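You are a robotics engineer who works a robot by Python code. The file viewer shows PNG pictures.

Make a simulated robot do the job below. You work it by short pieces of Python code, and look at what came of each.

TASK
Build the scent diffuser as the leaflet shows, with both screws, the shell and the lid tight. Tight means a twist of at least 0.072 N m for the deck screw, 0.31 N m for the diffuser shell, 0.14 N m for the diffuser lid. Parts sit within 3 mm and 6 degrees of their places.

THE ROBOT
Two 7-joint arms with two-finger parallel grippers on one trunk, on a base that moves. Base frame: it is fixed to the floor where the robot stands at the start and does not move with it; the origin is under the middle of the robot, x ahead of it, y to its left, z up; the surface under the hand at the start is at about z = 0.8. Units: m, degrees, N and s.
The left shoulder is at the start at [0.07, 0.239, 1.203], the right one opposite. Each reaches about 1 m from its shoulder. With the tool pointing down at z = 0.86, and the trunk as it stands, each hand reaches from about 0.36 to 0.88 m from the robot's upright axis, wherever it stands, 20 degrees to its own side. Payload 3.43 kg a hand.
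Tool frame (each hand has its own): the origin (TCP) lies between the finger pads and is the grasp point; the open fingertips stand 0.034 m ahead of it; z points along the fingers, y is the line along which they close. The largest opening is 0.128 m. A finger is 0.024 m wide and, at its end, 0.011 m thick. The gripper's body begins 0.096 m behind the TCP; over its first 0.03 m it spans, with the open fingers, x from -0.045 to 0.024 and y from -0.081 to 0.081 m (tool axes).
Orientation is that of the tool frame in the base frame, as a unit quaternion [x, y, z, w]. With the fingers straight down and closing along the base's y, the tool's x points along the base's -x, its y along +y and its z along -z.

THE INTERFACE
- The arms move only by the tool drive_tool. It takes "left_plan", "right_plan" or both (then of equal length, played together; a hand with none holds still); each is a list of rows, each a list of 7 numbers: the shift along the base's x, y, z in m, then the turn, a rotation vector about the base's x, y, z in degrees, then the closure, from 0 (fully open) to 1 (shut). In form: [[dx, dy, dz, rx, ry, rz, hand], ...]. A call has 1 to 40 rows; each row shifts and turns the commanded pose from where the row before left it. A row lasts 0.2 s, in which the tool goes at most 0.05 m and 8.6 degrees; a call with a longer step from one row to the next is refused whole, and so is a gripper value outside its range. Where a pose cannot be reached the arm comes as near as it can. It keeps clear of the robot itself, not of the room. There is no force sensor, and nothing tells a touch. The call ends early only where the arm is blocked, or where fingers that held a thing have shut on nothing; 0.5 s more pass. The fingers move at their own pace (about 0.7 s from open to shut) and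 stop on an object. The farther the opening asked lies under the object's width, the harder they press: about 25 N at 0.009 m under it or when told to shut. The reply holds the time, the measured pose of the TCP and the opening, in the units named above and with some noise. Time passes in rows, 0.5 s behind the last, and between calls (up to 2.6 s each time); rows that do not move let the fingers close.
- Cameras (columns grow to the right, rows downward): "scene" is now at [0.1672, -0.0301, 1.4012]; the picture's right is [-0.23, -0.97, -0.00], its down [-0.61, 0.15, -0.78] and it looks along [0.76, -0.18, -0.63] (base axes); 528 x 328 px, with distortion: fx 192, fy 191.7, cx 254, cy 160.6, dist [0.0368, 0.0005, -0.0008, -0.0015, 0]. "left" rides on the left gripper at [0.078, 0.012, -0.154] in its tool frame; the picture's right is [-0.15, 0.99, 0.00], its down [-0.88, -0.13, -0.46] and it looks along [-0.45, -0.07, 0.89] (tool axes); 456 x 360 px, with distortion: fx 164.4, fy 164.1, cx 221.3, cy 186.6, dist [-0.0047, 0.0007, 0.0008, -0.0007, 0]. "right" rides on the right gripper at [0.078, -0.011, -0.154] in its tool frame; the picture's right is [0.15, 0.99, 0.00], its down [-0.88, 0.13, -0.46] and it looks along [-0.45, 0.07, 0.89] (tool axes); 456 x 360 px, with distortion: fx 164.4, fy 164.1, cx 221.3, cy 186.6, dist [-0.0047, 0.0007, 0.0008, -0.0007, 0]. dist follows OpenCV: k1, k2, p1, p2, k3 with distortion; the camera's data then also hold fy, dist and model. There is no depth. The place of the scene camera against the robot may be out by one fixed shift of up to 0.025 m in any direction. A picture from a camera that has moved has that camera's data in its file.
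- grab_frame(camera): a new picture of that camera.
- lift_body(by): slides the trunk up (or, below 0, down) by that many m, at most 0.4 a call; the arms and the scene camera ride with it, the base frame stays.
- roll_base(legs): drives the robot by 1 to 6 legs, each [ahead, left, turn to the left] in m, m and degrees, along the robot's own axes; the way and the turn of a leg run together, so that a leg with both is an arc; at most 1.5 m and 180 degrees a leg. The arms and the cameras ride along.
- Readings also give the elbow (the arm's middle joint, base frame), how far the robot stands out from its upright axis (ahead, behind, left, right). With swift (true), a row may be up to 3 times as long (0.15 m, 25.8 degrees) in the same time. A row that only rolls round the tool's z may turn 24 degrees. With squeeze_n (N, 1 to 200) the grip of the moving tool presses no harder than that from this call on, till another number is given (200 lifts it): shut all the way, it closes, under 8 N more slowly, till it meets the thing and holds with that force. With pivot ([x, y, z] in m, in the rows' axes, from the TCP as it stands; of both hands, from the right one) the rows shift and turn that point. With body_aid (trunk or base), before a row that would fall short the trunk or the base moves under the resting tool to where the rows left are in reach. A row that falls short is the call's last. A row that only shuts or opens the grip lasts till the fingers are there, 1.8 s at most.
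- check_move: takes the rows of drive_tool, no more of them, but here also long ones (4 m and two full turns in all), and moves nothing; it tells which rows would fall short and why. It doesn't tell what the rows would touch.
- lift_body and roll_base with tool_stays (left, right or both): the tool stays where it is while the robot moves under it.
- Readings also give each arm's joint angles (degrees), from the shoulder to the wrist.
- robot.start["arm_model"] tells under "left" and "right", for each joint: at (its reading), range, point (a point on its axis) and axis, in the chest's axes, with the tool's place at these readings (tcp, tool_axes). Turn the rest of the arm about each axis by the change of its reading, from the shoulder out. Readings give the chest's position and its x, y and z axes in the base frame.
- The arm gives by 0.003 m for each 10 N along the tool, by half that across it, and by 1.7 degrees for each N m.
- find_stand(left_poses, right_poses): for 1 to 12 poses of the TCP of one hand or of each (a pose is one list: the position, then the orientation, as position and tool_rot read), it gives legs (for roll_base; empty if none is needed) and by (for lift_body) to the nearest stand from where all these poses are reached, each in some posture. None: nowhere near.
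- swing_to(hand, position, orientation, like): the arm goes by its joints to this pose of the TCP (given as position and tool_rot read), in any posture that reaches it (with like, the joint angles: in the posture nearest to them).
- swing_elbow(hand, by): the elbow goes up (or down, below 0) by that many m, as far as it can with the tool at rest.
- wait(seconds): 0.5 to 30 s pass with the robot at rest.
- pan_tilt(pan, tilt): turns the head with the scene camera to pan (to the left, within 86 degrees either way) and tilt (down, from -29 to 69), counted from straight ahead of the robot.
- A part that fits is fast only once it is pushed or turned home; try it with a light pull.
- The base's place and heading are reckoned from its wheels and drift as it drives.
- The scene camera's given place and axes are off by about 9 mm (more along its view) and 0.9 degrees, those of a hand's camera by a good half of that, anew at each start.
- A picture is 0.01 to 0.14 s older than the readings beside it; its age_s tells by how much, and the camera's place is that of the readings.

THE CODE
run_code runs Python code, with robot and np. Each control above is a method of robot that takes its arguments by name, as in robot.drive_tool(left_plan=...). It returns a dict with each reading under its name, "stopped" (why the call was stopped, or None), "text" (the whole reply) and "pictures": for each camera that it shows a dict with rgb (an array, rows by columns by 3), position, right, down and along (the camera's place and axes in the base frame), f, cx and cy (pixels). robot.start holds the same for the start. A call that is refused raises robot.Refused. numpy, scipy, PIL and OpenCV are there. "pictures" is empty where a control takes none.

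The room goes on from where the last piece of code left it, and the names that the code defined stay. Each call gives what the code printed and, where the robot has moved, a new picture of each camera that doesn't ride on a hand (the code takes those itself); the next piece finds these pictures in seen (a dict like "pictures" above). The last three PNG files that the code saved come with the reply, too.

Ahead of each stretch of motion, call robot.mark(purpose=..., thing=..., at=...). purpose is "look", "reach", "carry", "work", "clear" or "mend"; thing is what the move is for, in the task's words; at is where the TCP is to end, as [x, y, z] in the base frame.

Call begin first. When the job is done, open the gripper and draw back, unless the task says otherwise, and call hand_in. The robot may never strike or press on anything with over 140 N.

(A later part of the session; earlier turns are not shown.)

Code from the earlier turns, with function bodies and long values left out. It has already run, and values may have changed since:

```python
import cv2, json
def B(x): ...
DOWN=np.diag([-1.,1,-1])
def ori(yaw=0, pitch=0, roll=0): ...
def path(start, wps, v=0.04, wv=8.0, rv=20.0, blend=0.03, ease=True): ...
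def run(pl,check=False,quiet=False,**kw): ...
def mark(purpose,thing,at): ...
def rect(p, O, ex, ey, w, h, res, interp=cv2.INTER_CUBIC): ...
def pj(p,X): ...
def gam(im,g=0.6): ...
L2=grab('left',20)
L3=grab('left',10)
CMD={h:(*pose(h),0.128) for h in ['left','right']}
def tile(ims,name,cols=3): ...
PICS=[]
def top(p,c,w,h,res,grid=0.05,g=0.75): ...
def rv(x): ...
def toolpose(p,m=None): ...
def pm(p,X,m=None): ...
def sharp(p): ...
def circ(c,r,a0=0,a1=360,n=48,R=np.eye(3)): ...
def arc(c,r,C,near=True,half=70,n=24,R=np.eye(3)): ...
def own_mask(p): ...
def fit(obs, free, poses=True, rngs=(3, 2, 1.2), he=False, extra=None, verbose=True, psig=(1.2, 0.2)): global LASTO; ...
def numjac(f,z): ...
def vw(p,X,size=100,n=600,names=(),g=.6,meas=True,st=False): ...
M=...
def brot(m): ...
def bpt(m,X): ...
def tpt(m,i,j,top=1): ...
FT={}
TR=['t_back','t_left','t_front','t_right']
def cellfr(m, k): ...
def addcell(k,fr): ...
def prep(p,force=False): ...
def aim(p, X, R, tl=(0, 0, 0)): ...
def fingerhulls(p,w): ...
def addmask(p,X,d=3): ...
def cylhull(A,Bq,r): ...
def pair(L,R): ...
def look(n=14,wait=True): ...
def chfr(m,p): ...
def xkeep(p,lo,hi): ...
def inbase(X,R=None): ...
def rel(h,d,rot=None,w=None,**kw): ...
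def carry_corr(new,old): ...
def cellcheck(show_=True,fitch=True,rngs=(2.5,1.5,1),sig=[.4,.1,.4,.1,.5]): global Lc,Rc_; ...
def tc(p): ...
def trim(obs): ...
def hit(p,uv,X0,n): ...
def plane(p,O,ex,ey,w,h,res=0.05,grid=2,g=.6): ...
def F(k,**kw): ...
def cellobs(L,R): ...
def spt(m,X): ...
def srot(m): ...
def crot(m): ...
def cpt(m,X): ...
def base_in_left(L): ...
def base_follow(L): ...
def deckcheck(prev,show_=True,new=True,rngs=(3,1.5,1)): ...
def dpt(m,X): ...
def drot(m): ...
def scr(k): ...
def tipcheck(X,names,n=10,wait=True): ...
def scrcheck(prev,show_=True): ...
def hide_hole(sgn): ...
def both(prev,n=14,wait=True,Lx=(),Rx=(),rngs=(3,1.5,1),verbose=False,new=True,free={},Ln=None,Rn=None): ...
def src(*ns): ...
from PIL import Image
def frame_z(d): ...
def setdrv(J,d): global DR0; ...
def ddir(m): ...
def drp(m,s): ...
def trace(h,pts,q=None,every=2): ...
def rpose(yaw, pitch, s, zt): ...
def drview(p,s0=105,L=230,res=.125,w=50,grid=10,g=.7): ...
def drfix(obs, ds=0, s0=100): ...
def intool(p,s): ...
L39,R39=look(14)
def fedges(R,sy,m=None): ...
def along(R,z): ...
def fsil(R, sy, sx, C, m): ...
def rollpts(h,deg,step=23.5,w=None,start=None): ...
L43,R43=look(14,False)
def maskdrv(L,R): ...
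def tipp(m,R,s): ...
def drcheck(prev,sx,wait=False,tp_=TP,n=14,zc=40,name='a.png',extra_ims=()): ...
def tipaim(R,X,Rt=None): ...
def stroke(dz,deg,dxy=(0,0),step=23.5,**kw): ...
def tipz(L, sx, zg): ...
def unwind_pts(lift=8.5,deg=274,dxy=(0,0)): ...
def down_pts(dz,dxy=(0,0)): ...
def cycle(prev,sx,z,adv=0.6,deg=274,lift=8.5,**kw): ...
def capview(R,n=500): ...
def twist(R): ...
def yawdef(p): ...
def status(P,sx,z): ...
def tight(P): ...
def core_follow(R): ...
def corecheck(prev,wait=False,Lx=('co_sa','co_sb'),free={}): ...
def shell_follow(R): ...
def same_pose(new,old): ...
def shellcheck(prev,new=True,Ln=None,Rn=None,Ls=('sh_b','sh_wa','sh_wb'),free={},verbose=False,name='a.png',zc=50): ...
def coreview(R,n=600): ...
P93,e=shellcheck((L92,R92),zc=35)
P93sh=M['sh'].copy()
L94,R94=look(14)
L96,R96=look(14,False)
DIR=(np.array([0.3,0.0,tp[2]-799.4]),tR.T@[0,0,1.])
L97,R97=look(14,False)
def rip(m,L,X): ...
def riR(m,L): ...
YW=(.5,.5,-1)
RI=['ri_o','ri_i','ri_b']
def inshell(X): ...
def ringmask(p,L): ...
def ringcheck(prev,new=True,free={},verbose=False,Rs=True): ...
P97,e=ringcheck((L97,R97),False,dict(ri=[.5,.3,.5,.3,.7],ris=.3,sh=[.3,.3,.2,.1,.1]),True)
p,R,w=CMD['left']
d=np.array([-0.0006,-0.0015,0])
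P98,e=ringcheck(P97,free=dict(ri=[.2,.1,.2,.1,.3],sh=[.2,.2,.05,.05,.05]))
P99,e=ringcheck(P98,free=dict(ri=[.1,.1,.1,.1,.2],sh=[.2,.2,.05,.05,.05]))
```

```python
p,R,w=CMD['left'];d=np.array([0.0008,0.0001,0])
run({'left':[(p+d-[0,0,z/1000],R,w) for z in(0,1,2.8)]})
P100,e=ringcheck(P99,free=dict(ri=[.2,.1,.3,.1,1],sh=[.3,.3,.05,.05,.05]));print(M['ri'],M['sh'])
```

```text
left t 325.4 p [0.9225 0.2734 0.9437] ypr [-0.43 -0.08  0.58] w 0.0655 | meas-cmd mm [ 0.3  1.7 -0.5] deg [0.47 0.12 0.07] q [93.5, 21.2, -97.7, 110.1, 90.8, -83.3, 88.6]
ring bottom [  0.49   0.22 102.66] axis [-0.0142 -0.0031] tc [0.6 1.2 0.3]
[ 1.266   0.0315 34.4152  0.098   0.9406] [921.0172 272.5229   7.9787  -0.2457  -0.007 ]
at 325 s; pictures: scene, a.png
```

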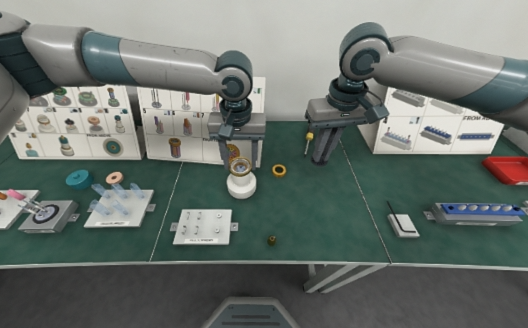

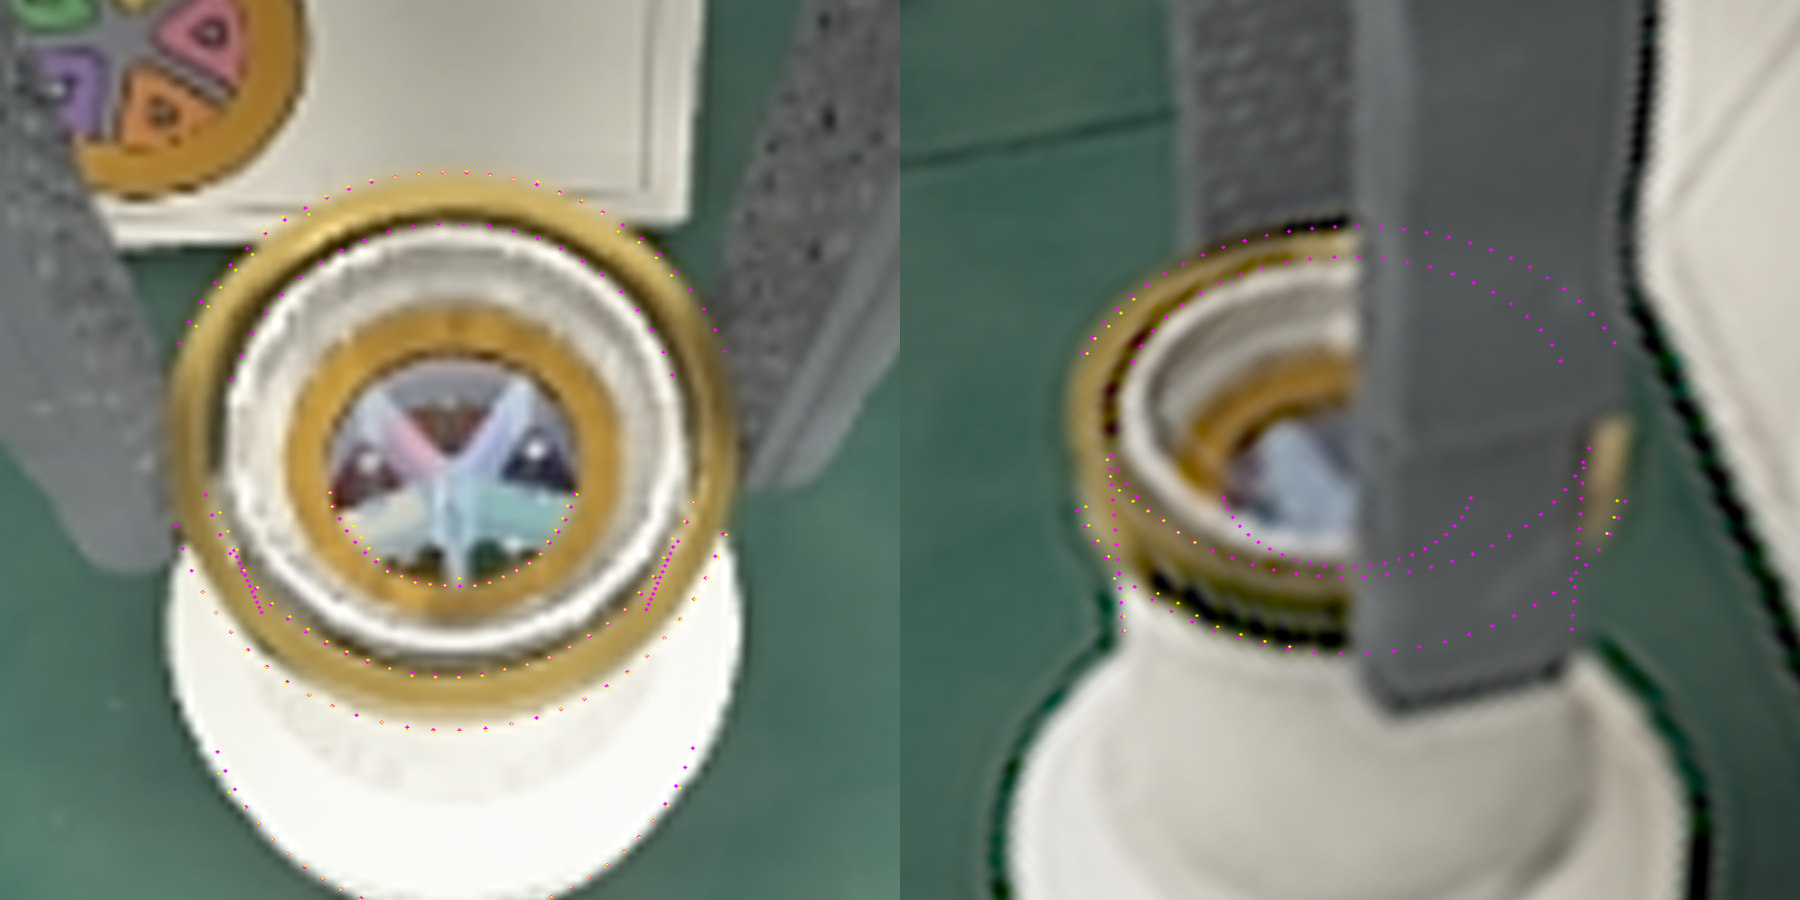

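```python
rel('left',[-0.2,-0.1,-6],v=0.004)
P101,e=ringcheck(P100,free=dict(ri=[.2,.1,.3,.1,1],sh=[.3,.3,.05,.05,.05]));print(M['ri'],M['sh'])
if tc(P101[0])[2]<1.2 and abs(M['ri'][4]-.9)<1.5 and e[2]<98:
    rel('left',[0,0,55-e[2]],v=0.009)
    P102,e=ringcheck(P101,free=dict(ri=[.2,.1,.3,.1,1],sh=[.5,.5,.05,.05,.05]));print(M['ri'],M['sh'])
```

```text
left t 326.2 p [0.9241 0.272  0.9371] ypr [-0.43 -0.08  0.58] w 0.0655 | meas-cmd mm [ 2.1  0.3 -1.1] deg [0.47 0.12 0.07] q [92.9, 21.1, -98.0, 110.0, 90.1, -83.0, 88.7]
ring bottom [ 0.43 -0.17 96.88] axis [-0.0359 -0.0021] tc [0.9 0.9 0.2]
[ 1.4083  0.1048 34.1435  0.1284  2.202 ] [921.0222 272.5544   7.9831  -0.2489   0.0061]
left t 327.7 p [0.9236 0.2719 0.8961] ypr [-0.43 -0.08  0.58] w 0.0655 | meas-cmd mm [ 1.6  0.2 -0.2] deg [0.47 0.12 0.07] q [89.7, 20.6, -100.8, 109.3, 86.0, -80.3, 89.0]
ring bottom [-0.46 -0.28 55.55] axis [-0.0664 -0.0042] tc [0.  0.5 0.9]
[ 1.5476  0.0523 34.2991  0.1221  3.8874] [920.9114 272.4599   7.979   -0.2528   0.0008]
at 328 s; pictures: scene, a.png
```

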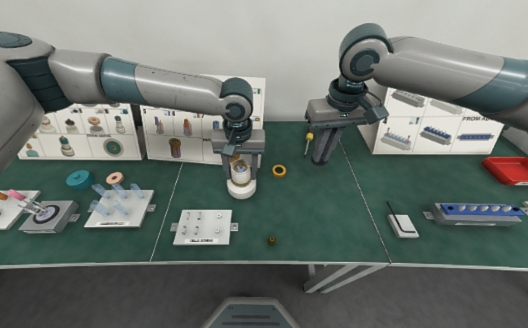

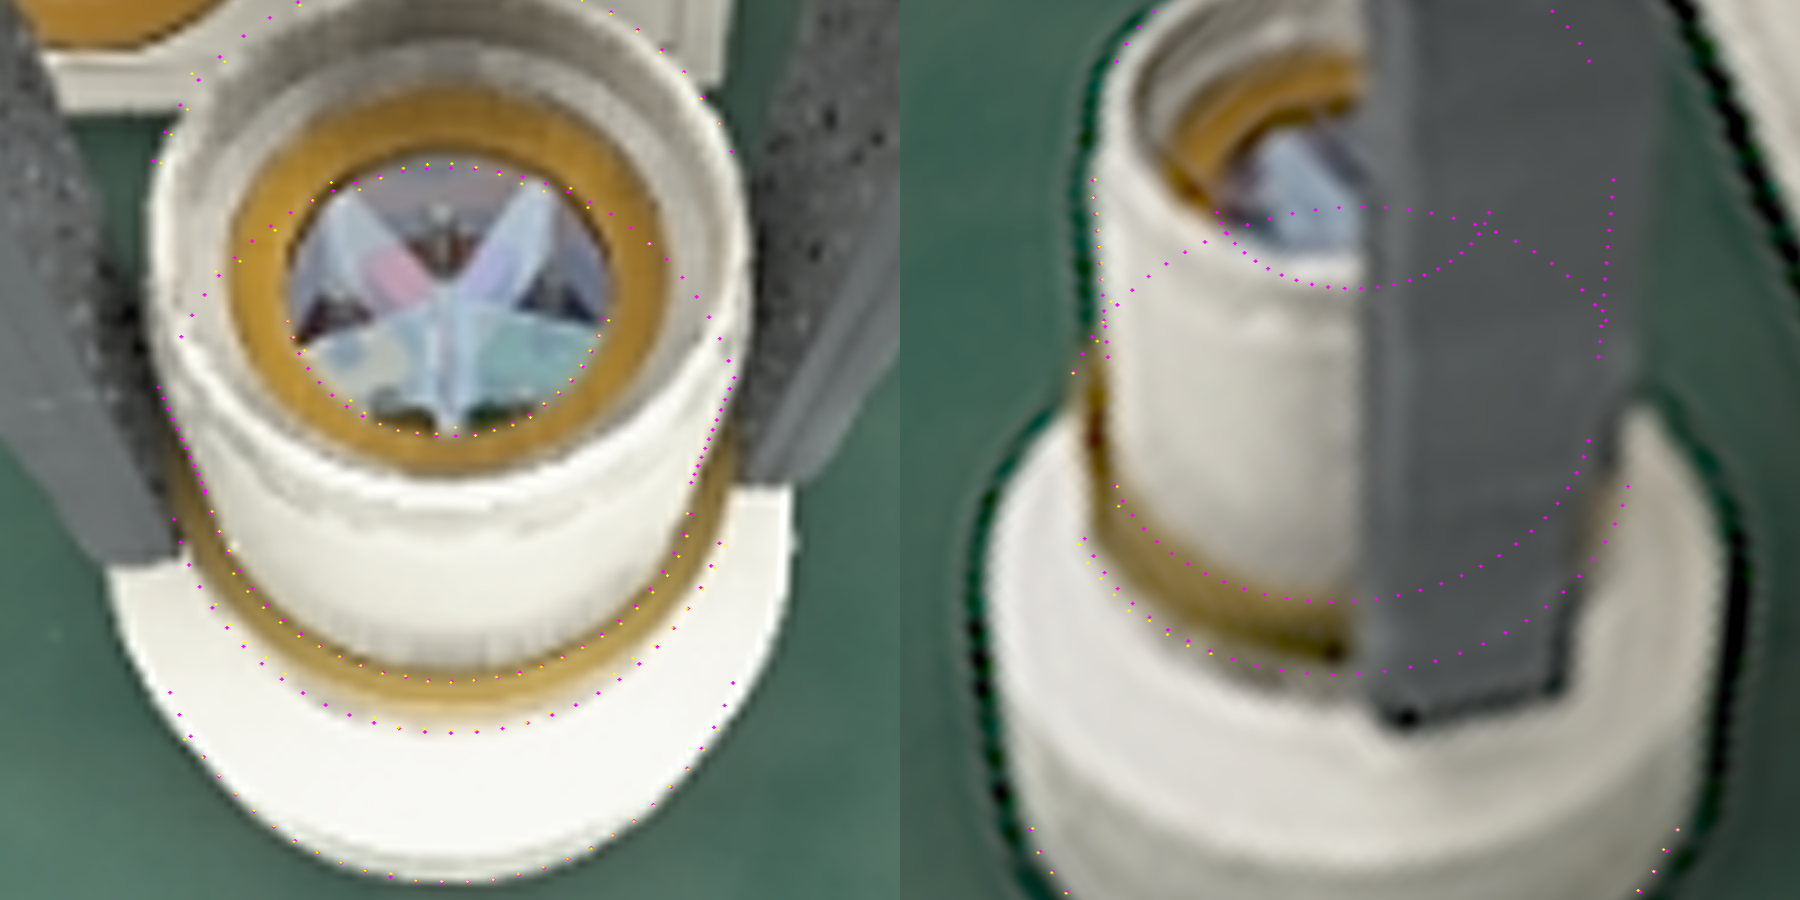

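```python
M['ri']=np.array([1.27,0.03,34.4,0.1,0.94]);RI=['ri_i']
mark('work','brass ring',CMD['left'][0]-[0,0,0.007])
rel('left',[0.1,0,-11.5],v=0.003)
P103,e=ringcheck(P102,free=dict(ri=[.1,.1,.3,.01,.01],sh=[.5,.5,.05,.05,.05]));print(M['ri'],M['sh'])
```

```text
left t 328.9 p [0.9223 0.2725 0.89  ] ypr [-0.43 -0.18  0.18] w 0.0655 | meas-cmd mm [0.2 0.8 5.2] deg [0.07 0.22 0.07] q [89.0, 20.8, -100.9, 109.0, 85.3, -79.8, 88.7]
ring bottom [-0.26  0.   48.64] axis [-0.0149  0.0021] tc [-0.   1.   5.7]
[ 1.3487  0.0582 34.5034  0.1001  0.9402] [920.946  272.537    7.975   -0.2569  -0.0002]
at 329 s; pictures: scene, a.png
```

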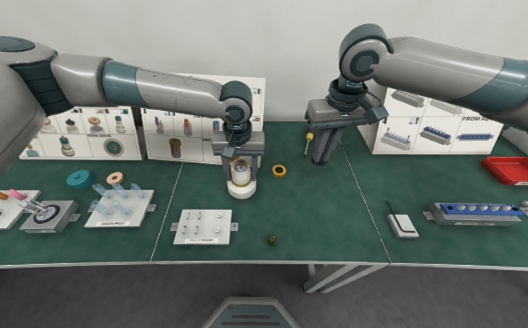

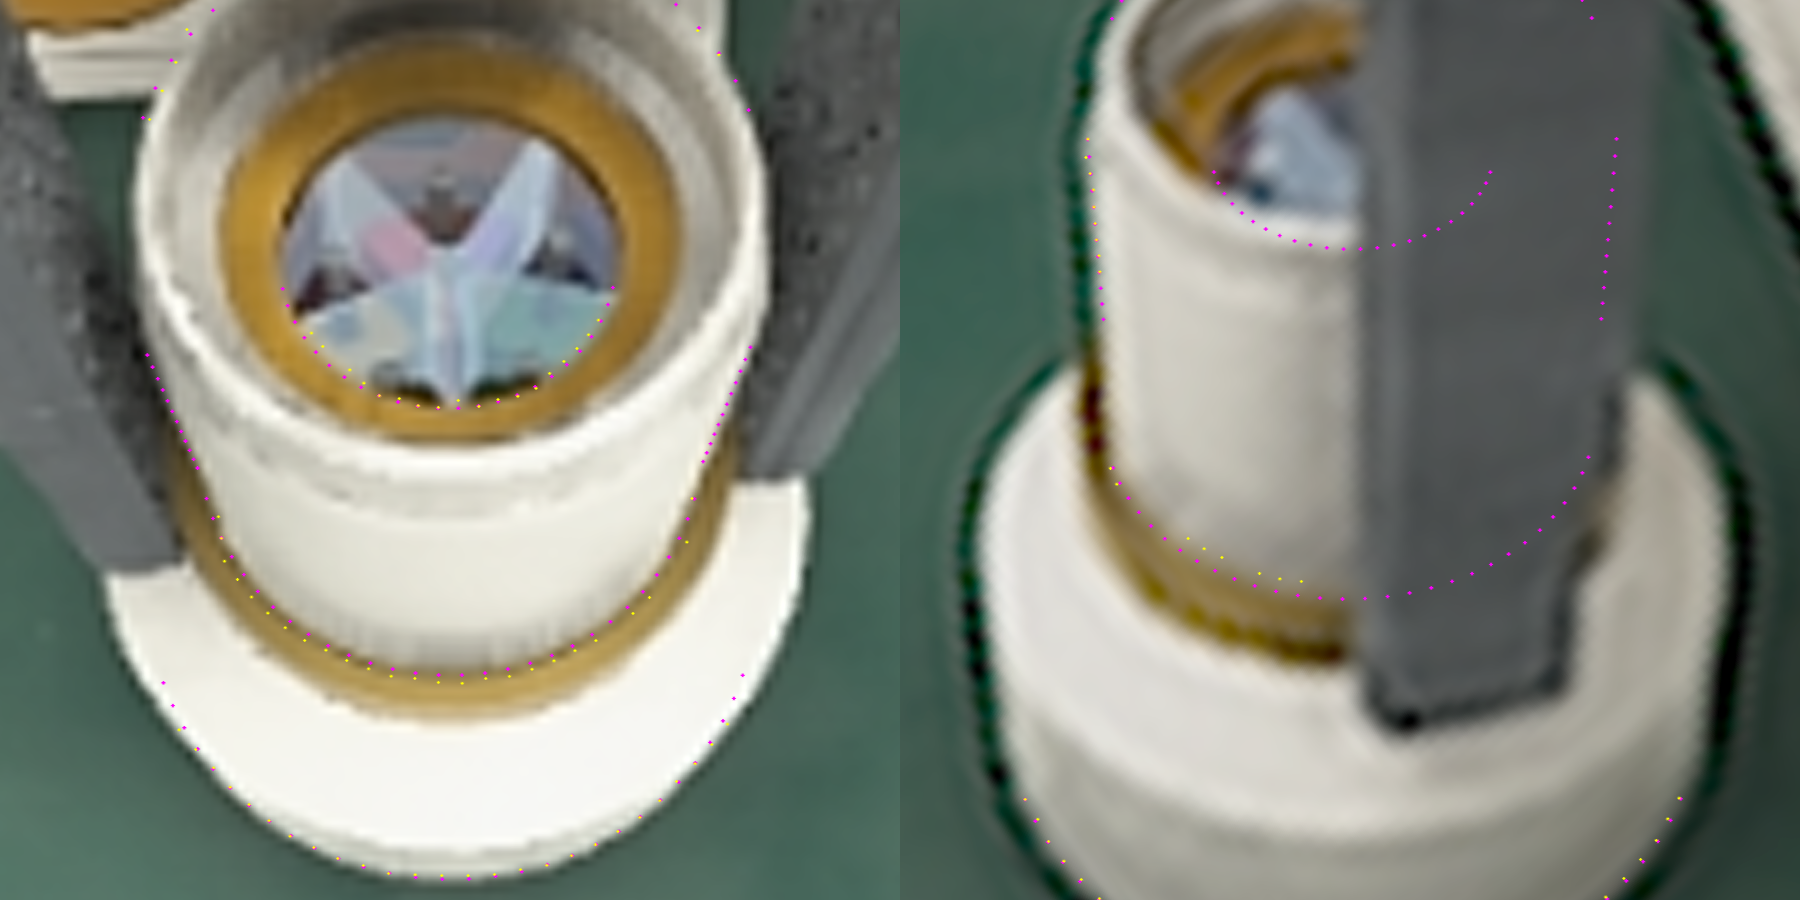

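```python
rel('left',[0,0,8.2],v=0.003)
SH0=M['sh'].copy()
P104,e=ringcheck(P103,free=dict(ri=[.1,.1,.3,.01,.01],sh=[1,1,3,.3,.3]));print(M['ri'],M['sh'])
```

```text
left t 330.0 p [0.9217 0.2723 0.8931] ypr [-0.54 -0.19  0.54] w 0.0655 | meas-cmd mm [-0.4  0.6  0.1] deg [ 0.43  0.22 -0.04] q [89.3, 20.6, -100.8, 109.1, 85.6, -80.2, 89.0]
ring bottom [-0.22 -0.45 50.32] axis [-0.0154 -0.0034] tc [ 0.1  0.4 -1. ]
[ 1.4416  0.056  34.5952  0.1001  0.9403] [920.9701 272.5848   7.6701  -0.2338   0.0167]
at 330 s; pictures: scene, a.png
```

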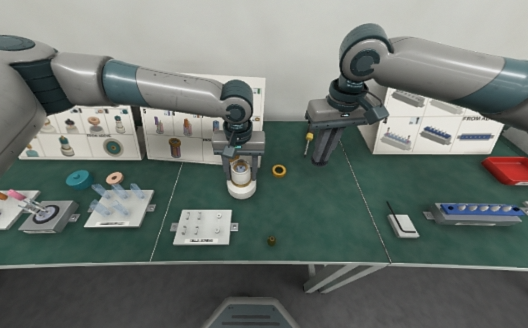

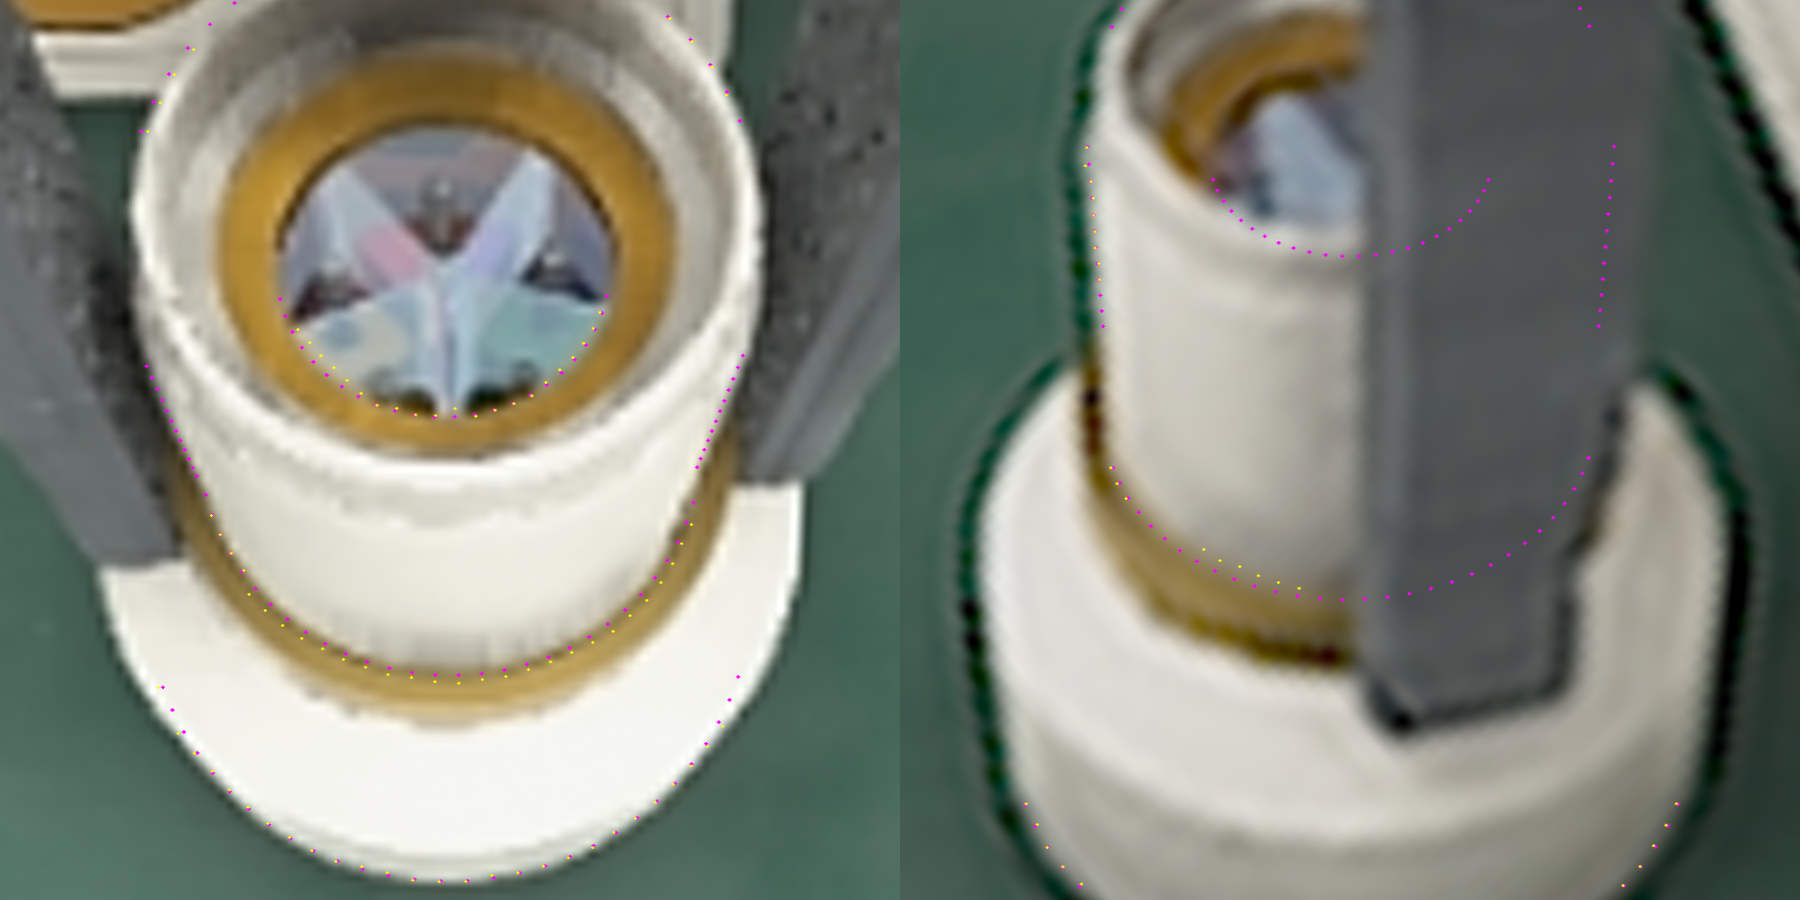

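```python
shsave=M['sh'].copy();M['sh']=P93sh.copy()
M['sho']=np.array([48.5,33.0,48.5])
FT['sho_o']=dict(f=lambda m,C,p:arc(spt(m,[0,0,m['sho'][0]]),m['sho'][1],C,True,45,24),wt=(1,1,1),abs=True,th=3,nomask=True)
FT['sho_i']=dict(f=lambda m,C,p:arc(spt(m,[0,0,m['sho'][2]]),28.8,C,True,45,24),wt=(1,1,1),abs=True,th=3,nomask=True)
fit([(P93[0],['sho_o','sho_i'])],dict(sho=[2,.3,2]),poses=False,rngs=(1.5,1))
im=vw(P93[0],spt(M,[0,0,48]),100,900,['sho_o','sho_i'],g=1.6,st=True)
M['sh']=shsave
print([(i,p.get('hand'),B(p['position']).round(2)) for i,p in enumerate(PICS[:14])])
tile([im],'a.png',1)
import os;print(os.listdir('.'))
```

```text
sho [47.26 33.1  48.04] +- [0.29 0.29 0.13]
P248 left sho_o:24/0.13 sho_i:24/0.11
[(0, 'right', array([ 0.93, -0.08,  1.18])), (1, 'left', array([0.81, 0.48, 1.11])), (2, None, array([0.55, 0.24, 1.38])), (3, 'right', array([1.16, 0.02, 1.05])), (4, 'right', array([1.16, 0.02, 1.05])), (5, 'left', array([0.81, 0.48, 1.11])), (6, None, array([0.56, 0.24, 1.38])), (7, 'right', array([1.16, 0.03, 0.98])), (8, 'right', array([1.02, 0.28, 1.  ])), (9, 'left', array([0.93, 0.54, 0.88])), (10, None, array([0.55, 0.24, 1.38])), (11, 'right', array([1.01, 0.28, 0.98])), (12, 'left', array([0.93, 0.54, 0.88])), (13, 'right', array([1.01, 0.28, 0.98]))]
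['now.json', '.link', '.new', 'a.png', '.mark', 'c.png', 'scene.png', '.shown', 'lib.py', 'lib2.py', 'printed.txt', 'left.png', 'pics', 'b.png', 'right.png']
at 330 s; pictures: a.png
```

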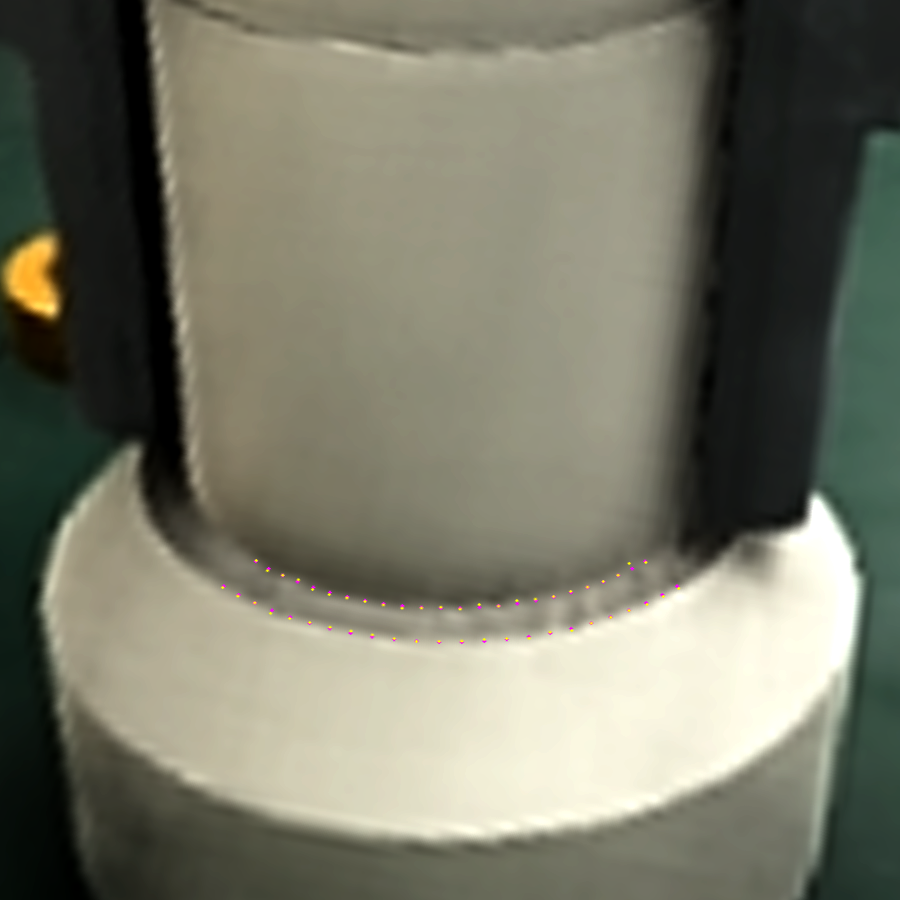

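```python
cands=[]
for k,v in list(globals().items()):
    if isinstance(v,dict) and 'rgb' in v and 'position' in v:
        try:
            c=B(v['position']);uv=pj(v,np.array([1.1,0.9,0.95]))[0]
            if 0<uv[0]<v['rgb'].shape[1] and 0<uv[1]<v['rgb'].shape[0]: cands.append((round(float(np.linalg.norm(c-[1.1,.9,.95])),2),k,c.round(2),v['rgb'].shape))
        except Exception as e: pass
for c in sorted(cands,key=lambda c:c[0])[:10]: print(c)
```

```text
(0.25, 'L2', array([0.92, 0.96, 1.12]), (360, 456, 3))
(0.33, 'L3', array([0.81, 0.87, 1.09]), (360, 456, 3))
(0.51, 'L1', array([0.85, 0.55, 1.22]), (360, 456, 3))
(0.75, 'R40', array([0.81, 0.26, 1.2 ]), (360, 456, 3))
(0.75, 'R41', array([0.81, 0.26, 1.2 ]), (360, 456, 3))
(0.75, 'R71', array([0.81, 0.26, 1.2 ]), (360, 456, 3))
(0.78, 'R42', array([0.85, 0.2 , 1.18]), (360, 456, 3))
(0.82, 'S1', array([0.48, 0.59, 1.38]), (328, 528, 3))
(0.82, 'S2', array([0.47, 0.59, 1.38]), (328, 528, 3))
(0.82, 'S3', array([0.47, 0.59, 1.38]), (328, 528, 3))
at 330 s; pictures: none, as the robot has not moved
```

```python
ey=-np.array([np.sin(np.radians(20)),0,np.cos(np.radians(20))])
im=rect(L2,[1.095,0.88,0.945],[0,-1,0],ey,0.48,0.33,0.00026)
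Image.fromarray(im).save('a.png')
```

```text
at 330 s; pictures: a.png
```

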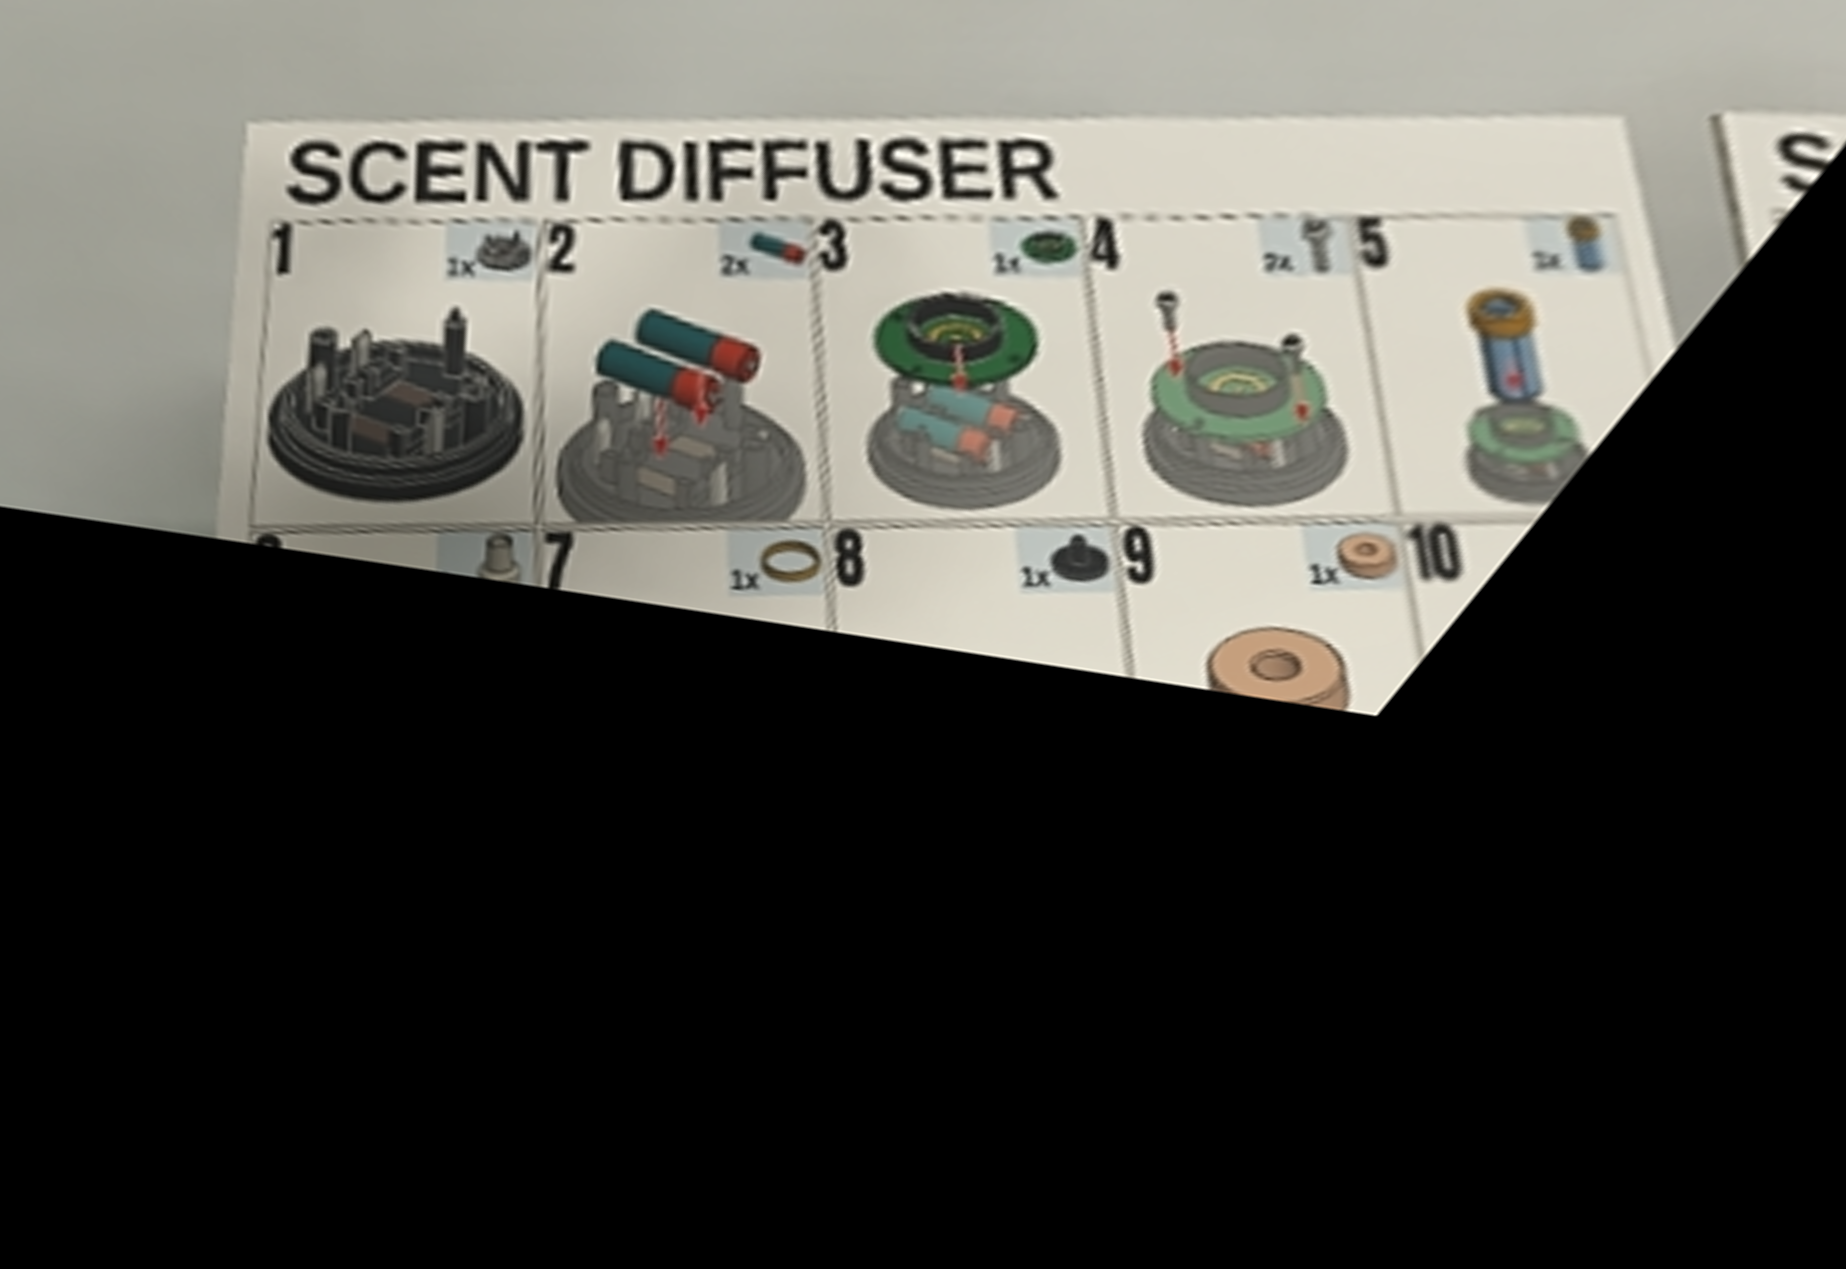

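```python
ey=-np.array([np.sin(np.radians(30)),0,np.cos(np.radians(30))])
im=rect(L3,[1.095,0.88,0.895],[0,-1,0],ey,0.46,0.24,0.00024)
Image.fromarray(im).save('b.png')
```

```text
at 330 s; pictures: b.png
```

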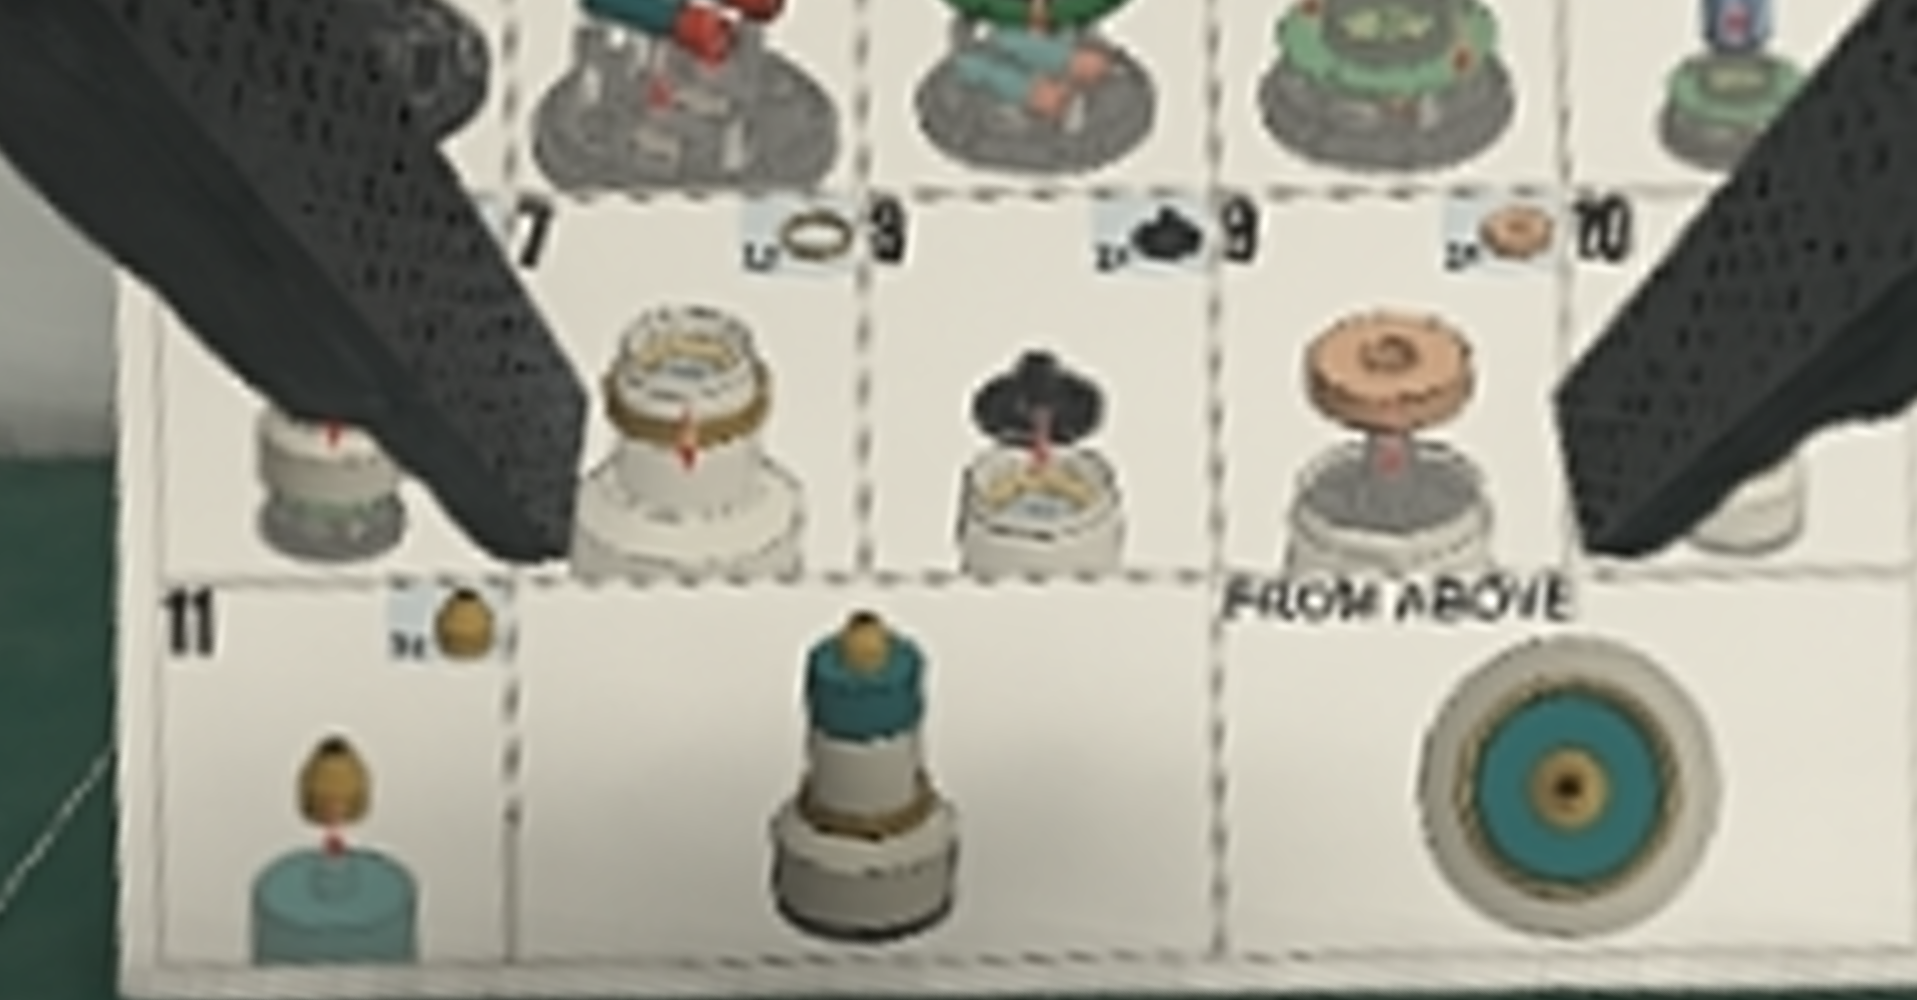

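```python
p,R,w=CMD['left'];z0=p[2]-0.0028   # neutral command with the ring on the shoulder
zs=[5.5,7,5,2,-1,-4,-7,-9.5,-10.5]
run({'left':[(np.r_[p[:2],z0+z/1000],R,w) for z in zs]})
P105,e=ringcheck(P104,free=dict(ri=[.1,.1,1,.01,.01],sh=[.5,.5,.3,.1,.1]));print(M['ri'],M['sh'])
run({'left':[(np.r_[p[:2],z0+z/1000],R,w) for z in(-7,-3,0,2,3.5)]})
P106,e=ringcheck(P105,free=dict(ri=[.1,.1,.3,.01,.01],sh=[1,1,3,.3,.3]));print(M['ri'],M['sh'])
```

```text
left t 332.1 p [0.9233 0.2718 0.8898] ypr [-0.43 -0.04  0.11] w 0.0655 | meas-cmd mm [ 1.1  0.2 10.1] deg [-0.    0.08  0.07] q [88.7, 20.7, -100.7, 108.7, 85.1, -79.9, 88.4]
ring bottom [ 0.41 -0.29 46.01] axis [-0.0179  0.002 ] tc [ 0.8  0.6 10.6]
[ 1.5432  0.0452 37.3223  0.1001  0.9406] [921.0154 272.4263   7.6036  -0.2542   0.0302]
left t 333.4 p [0.9221 0.2733 0.8938] ypr [-0.43 -0.19  0.54] w 0.0655 | meas-cmd mm [-0.   1.7  0.1] deg [0.43 0.22 0.07] q [89.1, 20.8, -100.4, 109.3, 85.5, -80.6, 88.9]
ring bottom [-0.62  0.14 48.7 ] axis [-0.0149 -0.003 ] tc [-0.1  0.9 -0.6]
[ 1.5515  0.0385 37.3175  0.1001  0.9406] [920.9925 272.4192   7.6599  -0.3197   0.0596]
at 333 s; pictures: scene, a.png
```

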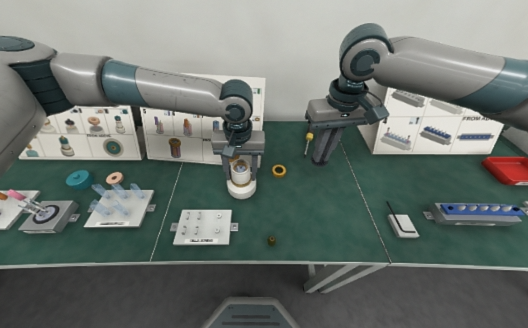

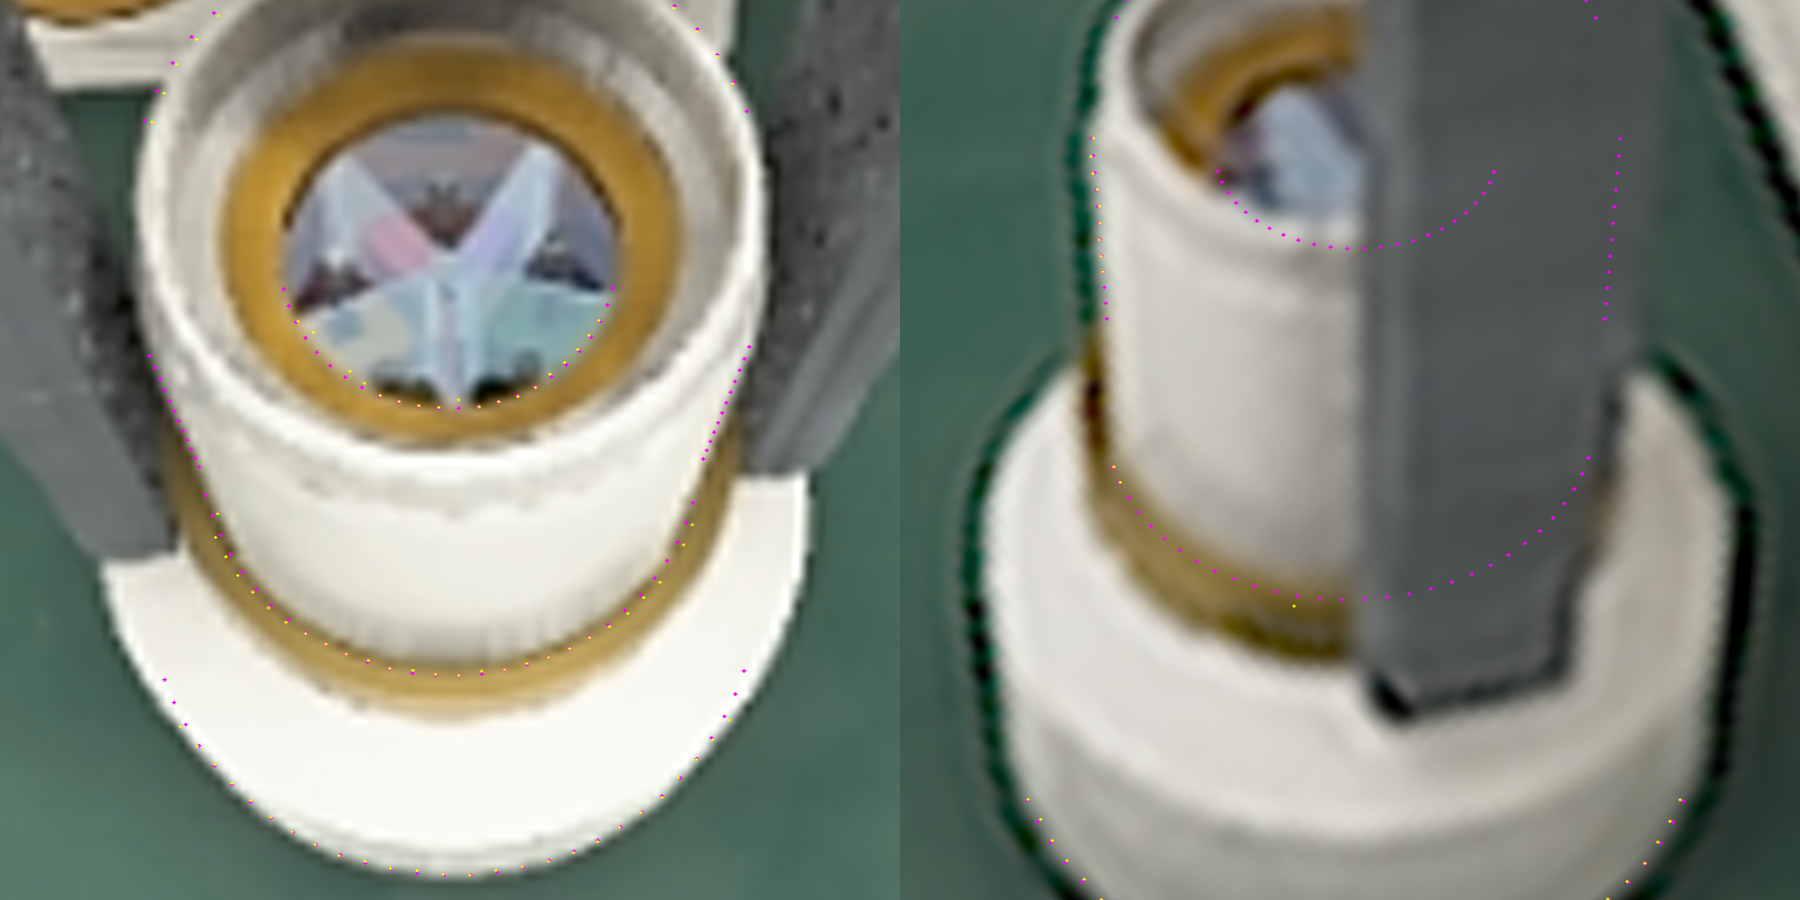

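```python
ims=[top(sharp(p),[0.945,0.76,0.81],0.24,0.14,0.0003,0.02) for p in(L94,R43,R39,P97[1])]
tile(ims,'a.png',2)
```

```text
at 333 s; pictures: a.png
```

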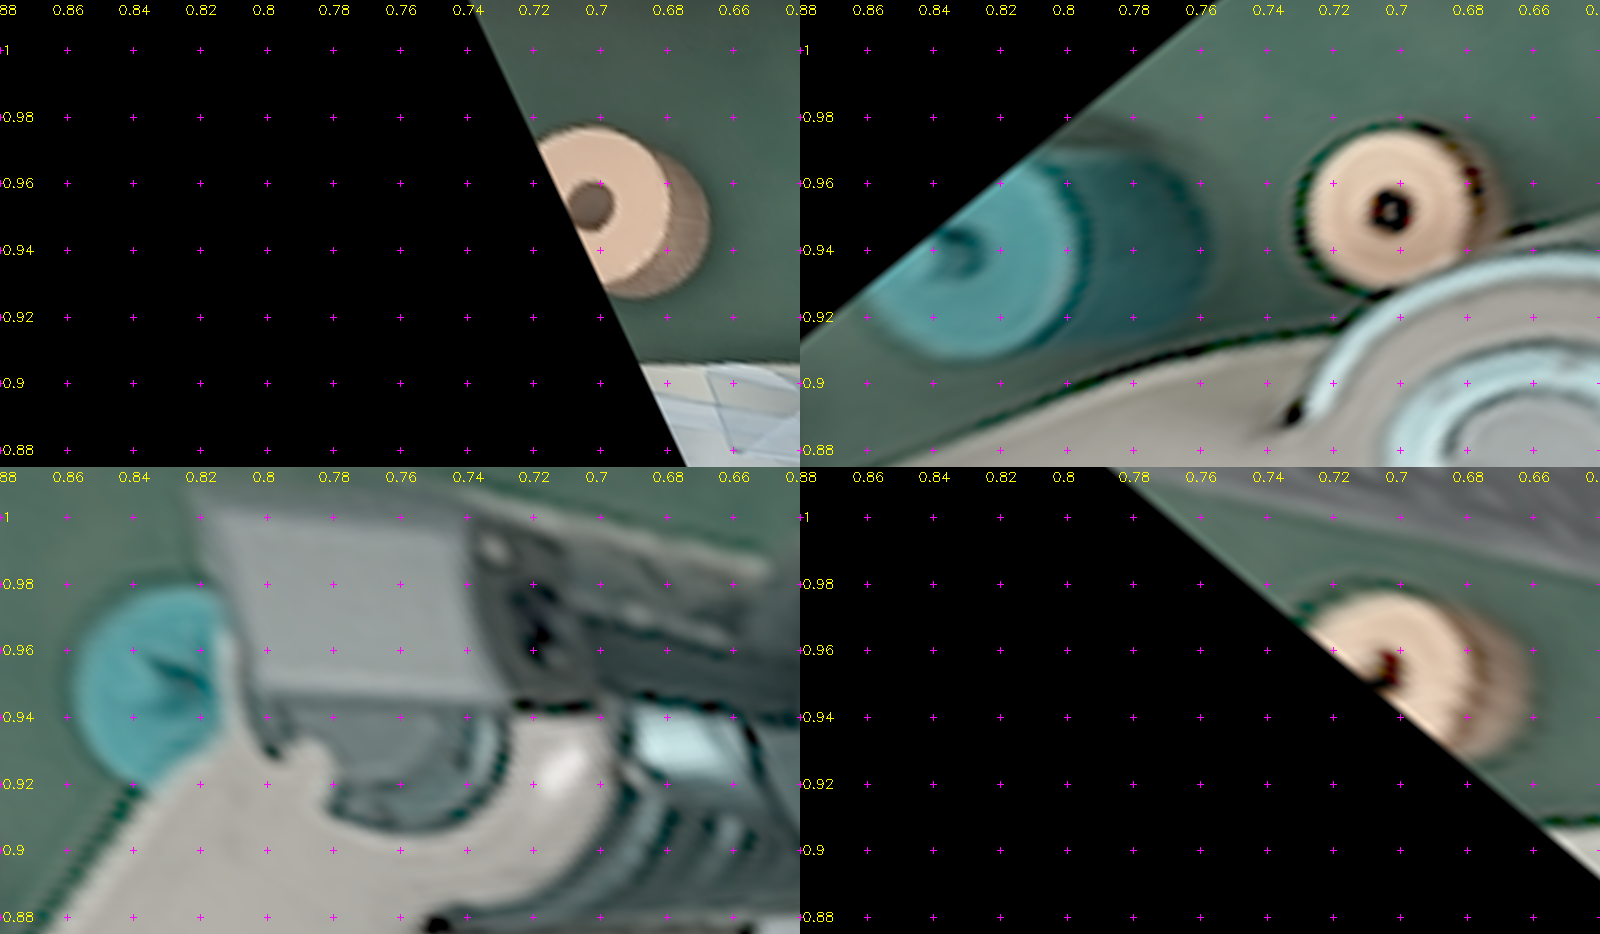

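```python
M['sh']=np.array([921.0,272.45,7.9,-0.25,0.0])
p,R,w=CMD['left'];q=np.r_[p[:2],z0-0.0008]
PD=np.array([953.5,702.5,799.4])
pL=[(np.r_[p[:2],z0+0.001],R,0.0),(q,R,0.0),(q,R,0.0),(q,R,0.085)]
pL+=path(pL[-1],[(q+[0,0,0.10],None,0.085),((0.93,0.42,0.99),None,0.085),(PD/1000+[0,-0.03,0.17],ori(0),0.066),(PD/1000+[0,0,0.125],None,0.066),(PD/1000+[0,0,0.07],None,0.066)],blend=0.02)
Rd=along(ori(8),np.array([0,0,-1.])+1e-9)@rv([-0.2,0.54,0])
Rd=ori(8)@rv([0.2,-0.54,0]) if abs((ori(8)@rv([0.2,-0.54,0])@DIR[1])[2])>abs((Rd@DIR[1])[2]) else Rd
print(Rd@DIR[1])
cp=(spt(M,[0,0,116.5])-Rd@DIR[0]-np.array([0.3,1.5,0.5]))/1000
pR=[CMD['right']]*9+path(CMD['right'],[(cp+[0,0,0.018],Rd),(cp,Rd)],v=0.03,blend=0.015)
print(len(pL),len(pR),cp)
run({'left':pL,'right':pR},check=True)
mark('carry','dark disc',cp-[0,0,0.012])
run({'left':pL,'right':pR})
L107,R107=look(14,False)
Image.fromarray(cv2.resize(np.hstack([gam(L107['rgb'],.8),gam(sharp(R107)['rgb'],.8)]),None,fx=2,fy=2,interpolation=cv2.INTER_CUBIC)).save('b.png')
```

```text
[ 0. -0.  1.]
21 18 [0.9214 0.2714 0.9683]
21 rows; every row is in reach
left t 339.1 p [0.9534 0.7029 0.8673] ypr [ 0.44 -0.29  0.14] w 0.0673 | meas-cmd mm [-0.1  0.4 -2.1] deg [0.14 0.29 0.44] q [89.0, 67.2, -103.5, 102.1, 86.3, -76.1, 36.1]
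right t 339.1 p [0.9228 0.2701 0.967 ] ypr [ 7.87 -0.64  0.18] w 0.0129 | meas-cmd mm [ 1.3 -1.4 -1.3] deg [-0.03  0.1  -0.13] q [83.2, 13.4, -81.1, 104.5, 85.7, -98.3, 82.2]
at 339 s; pictures: scene, b.png
```

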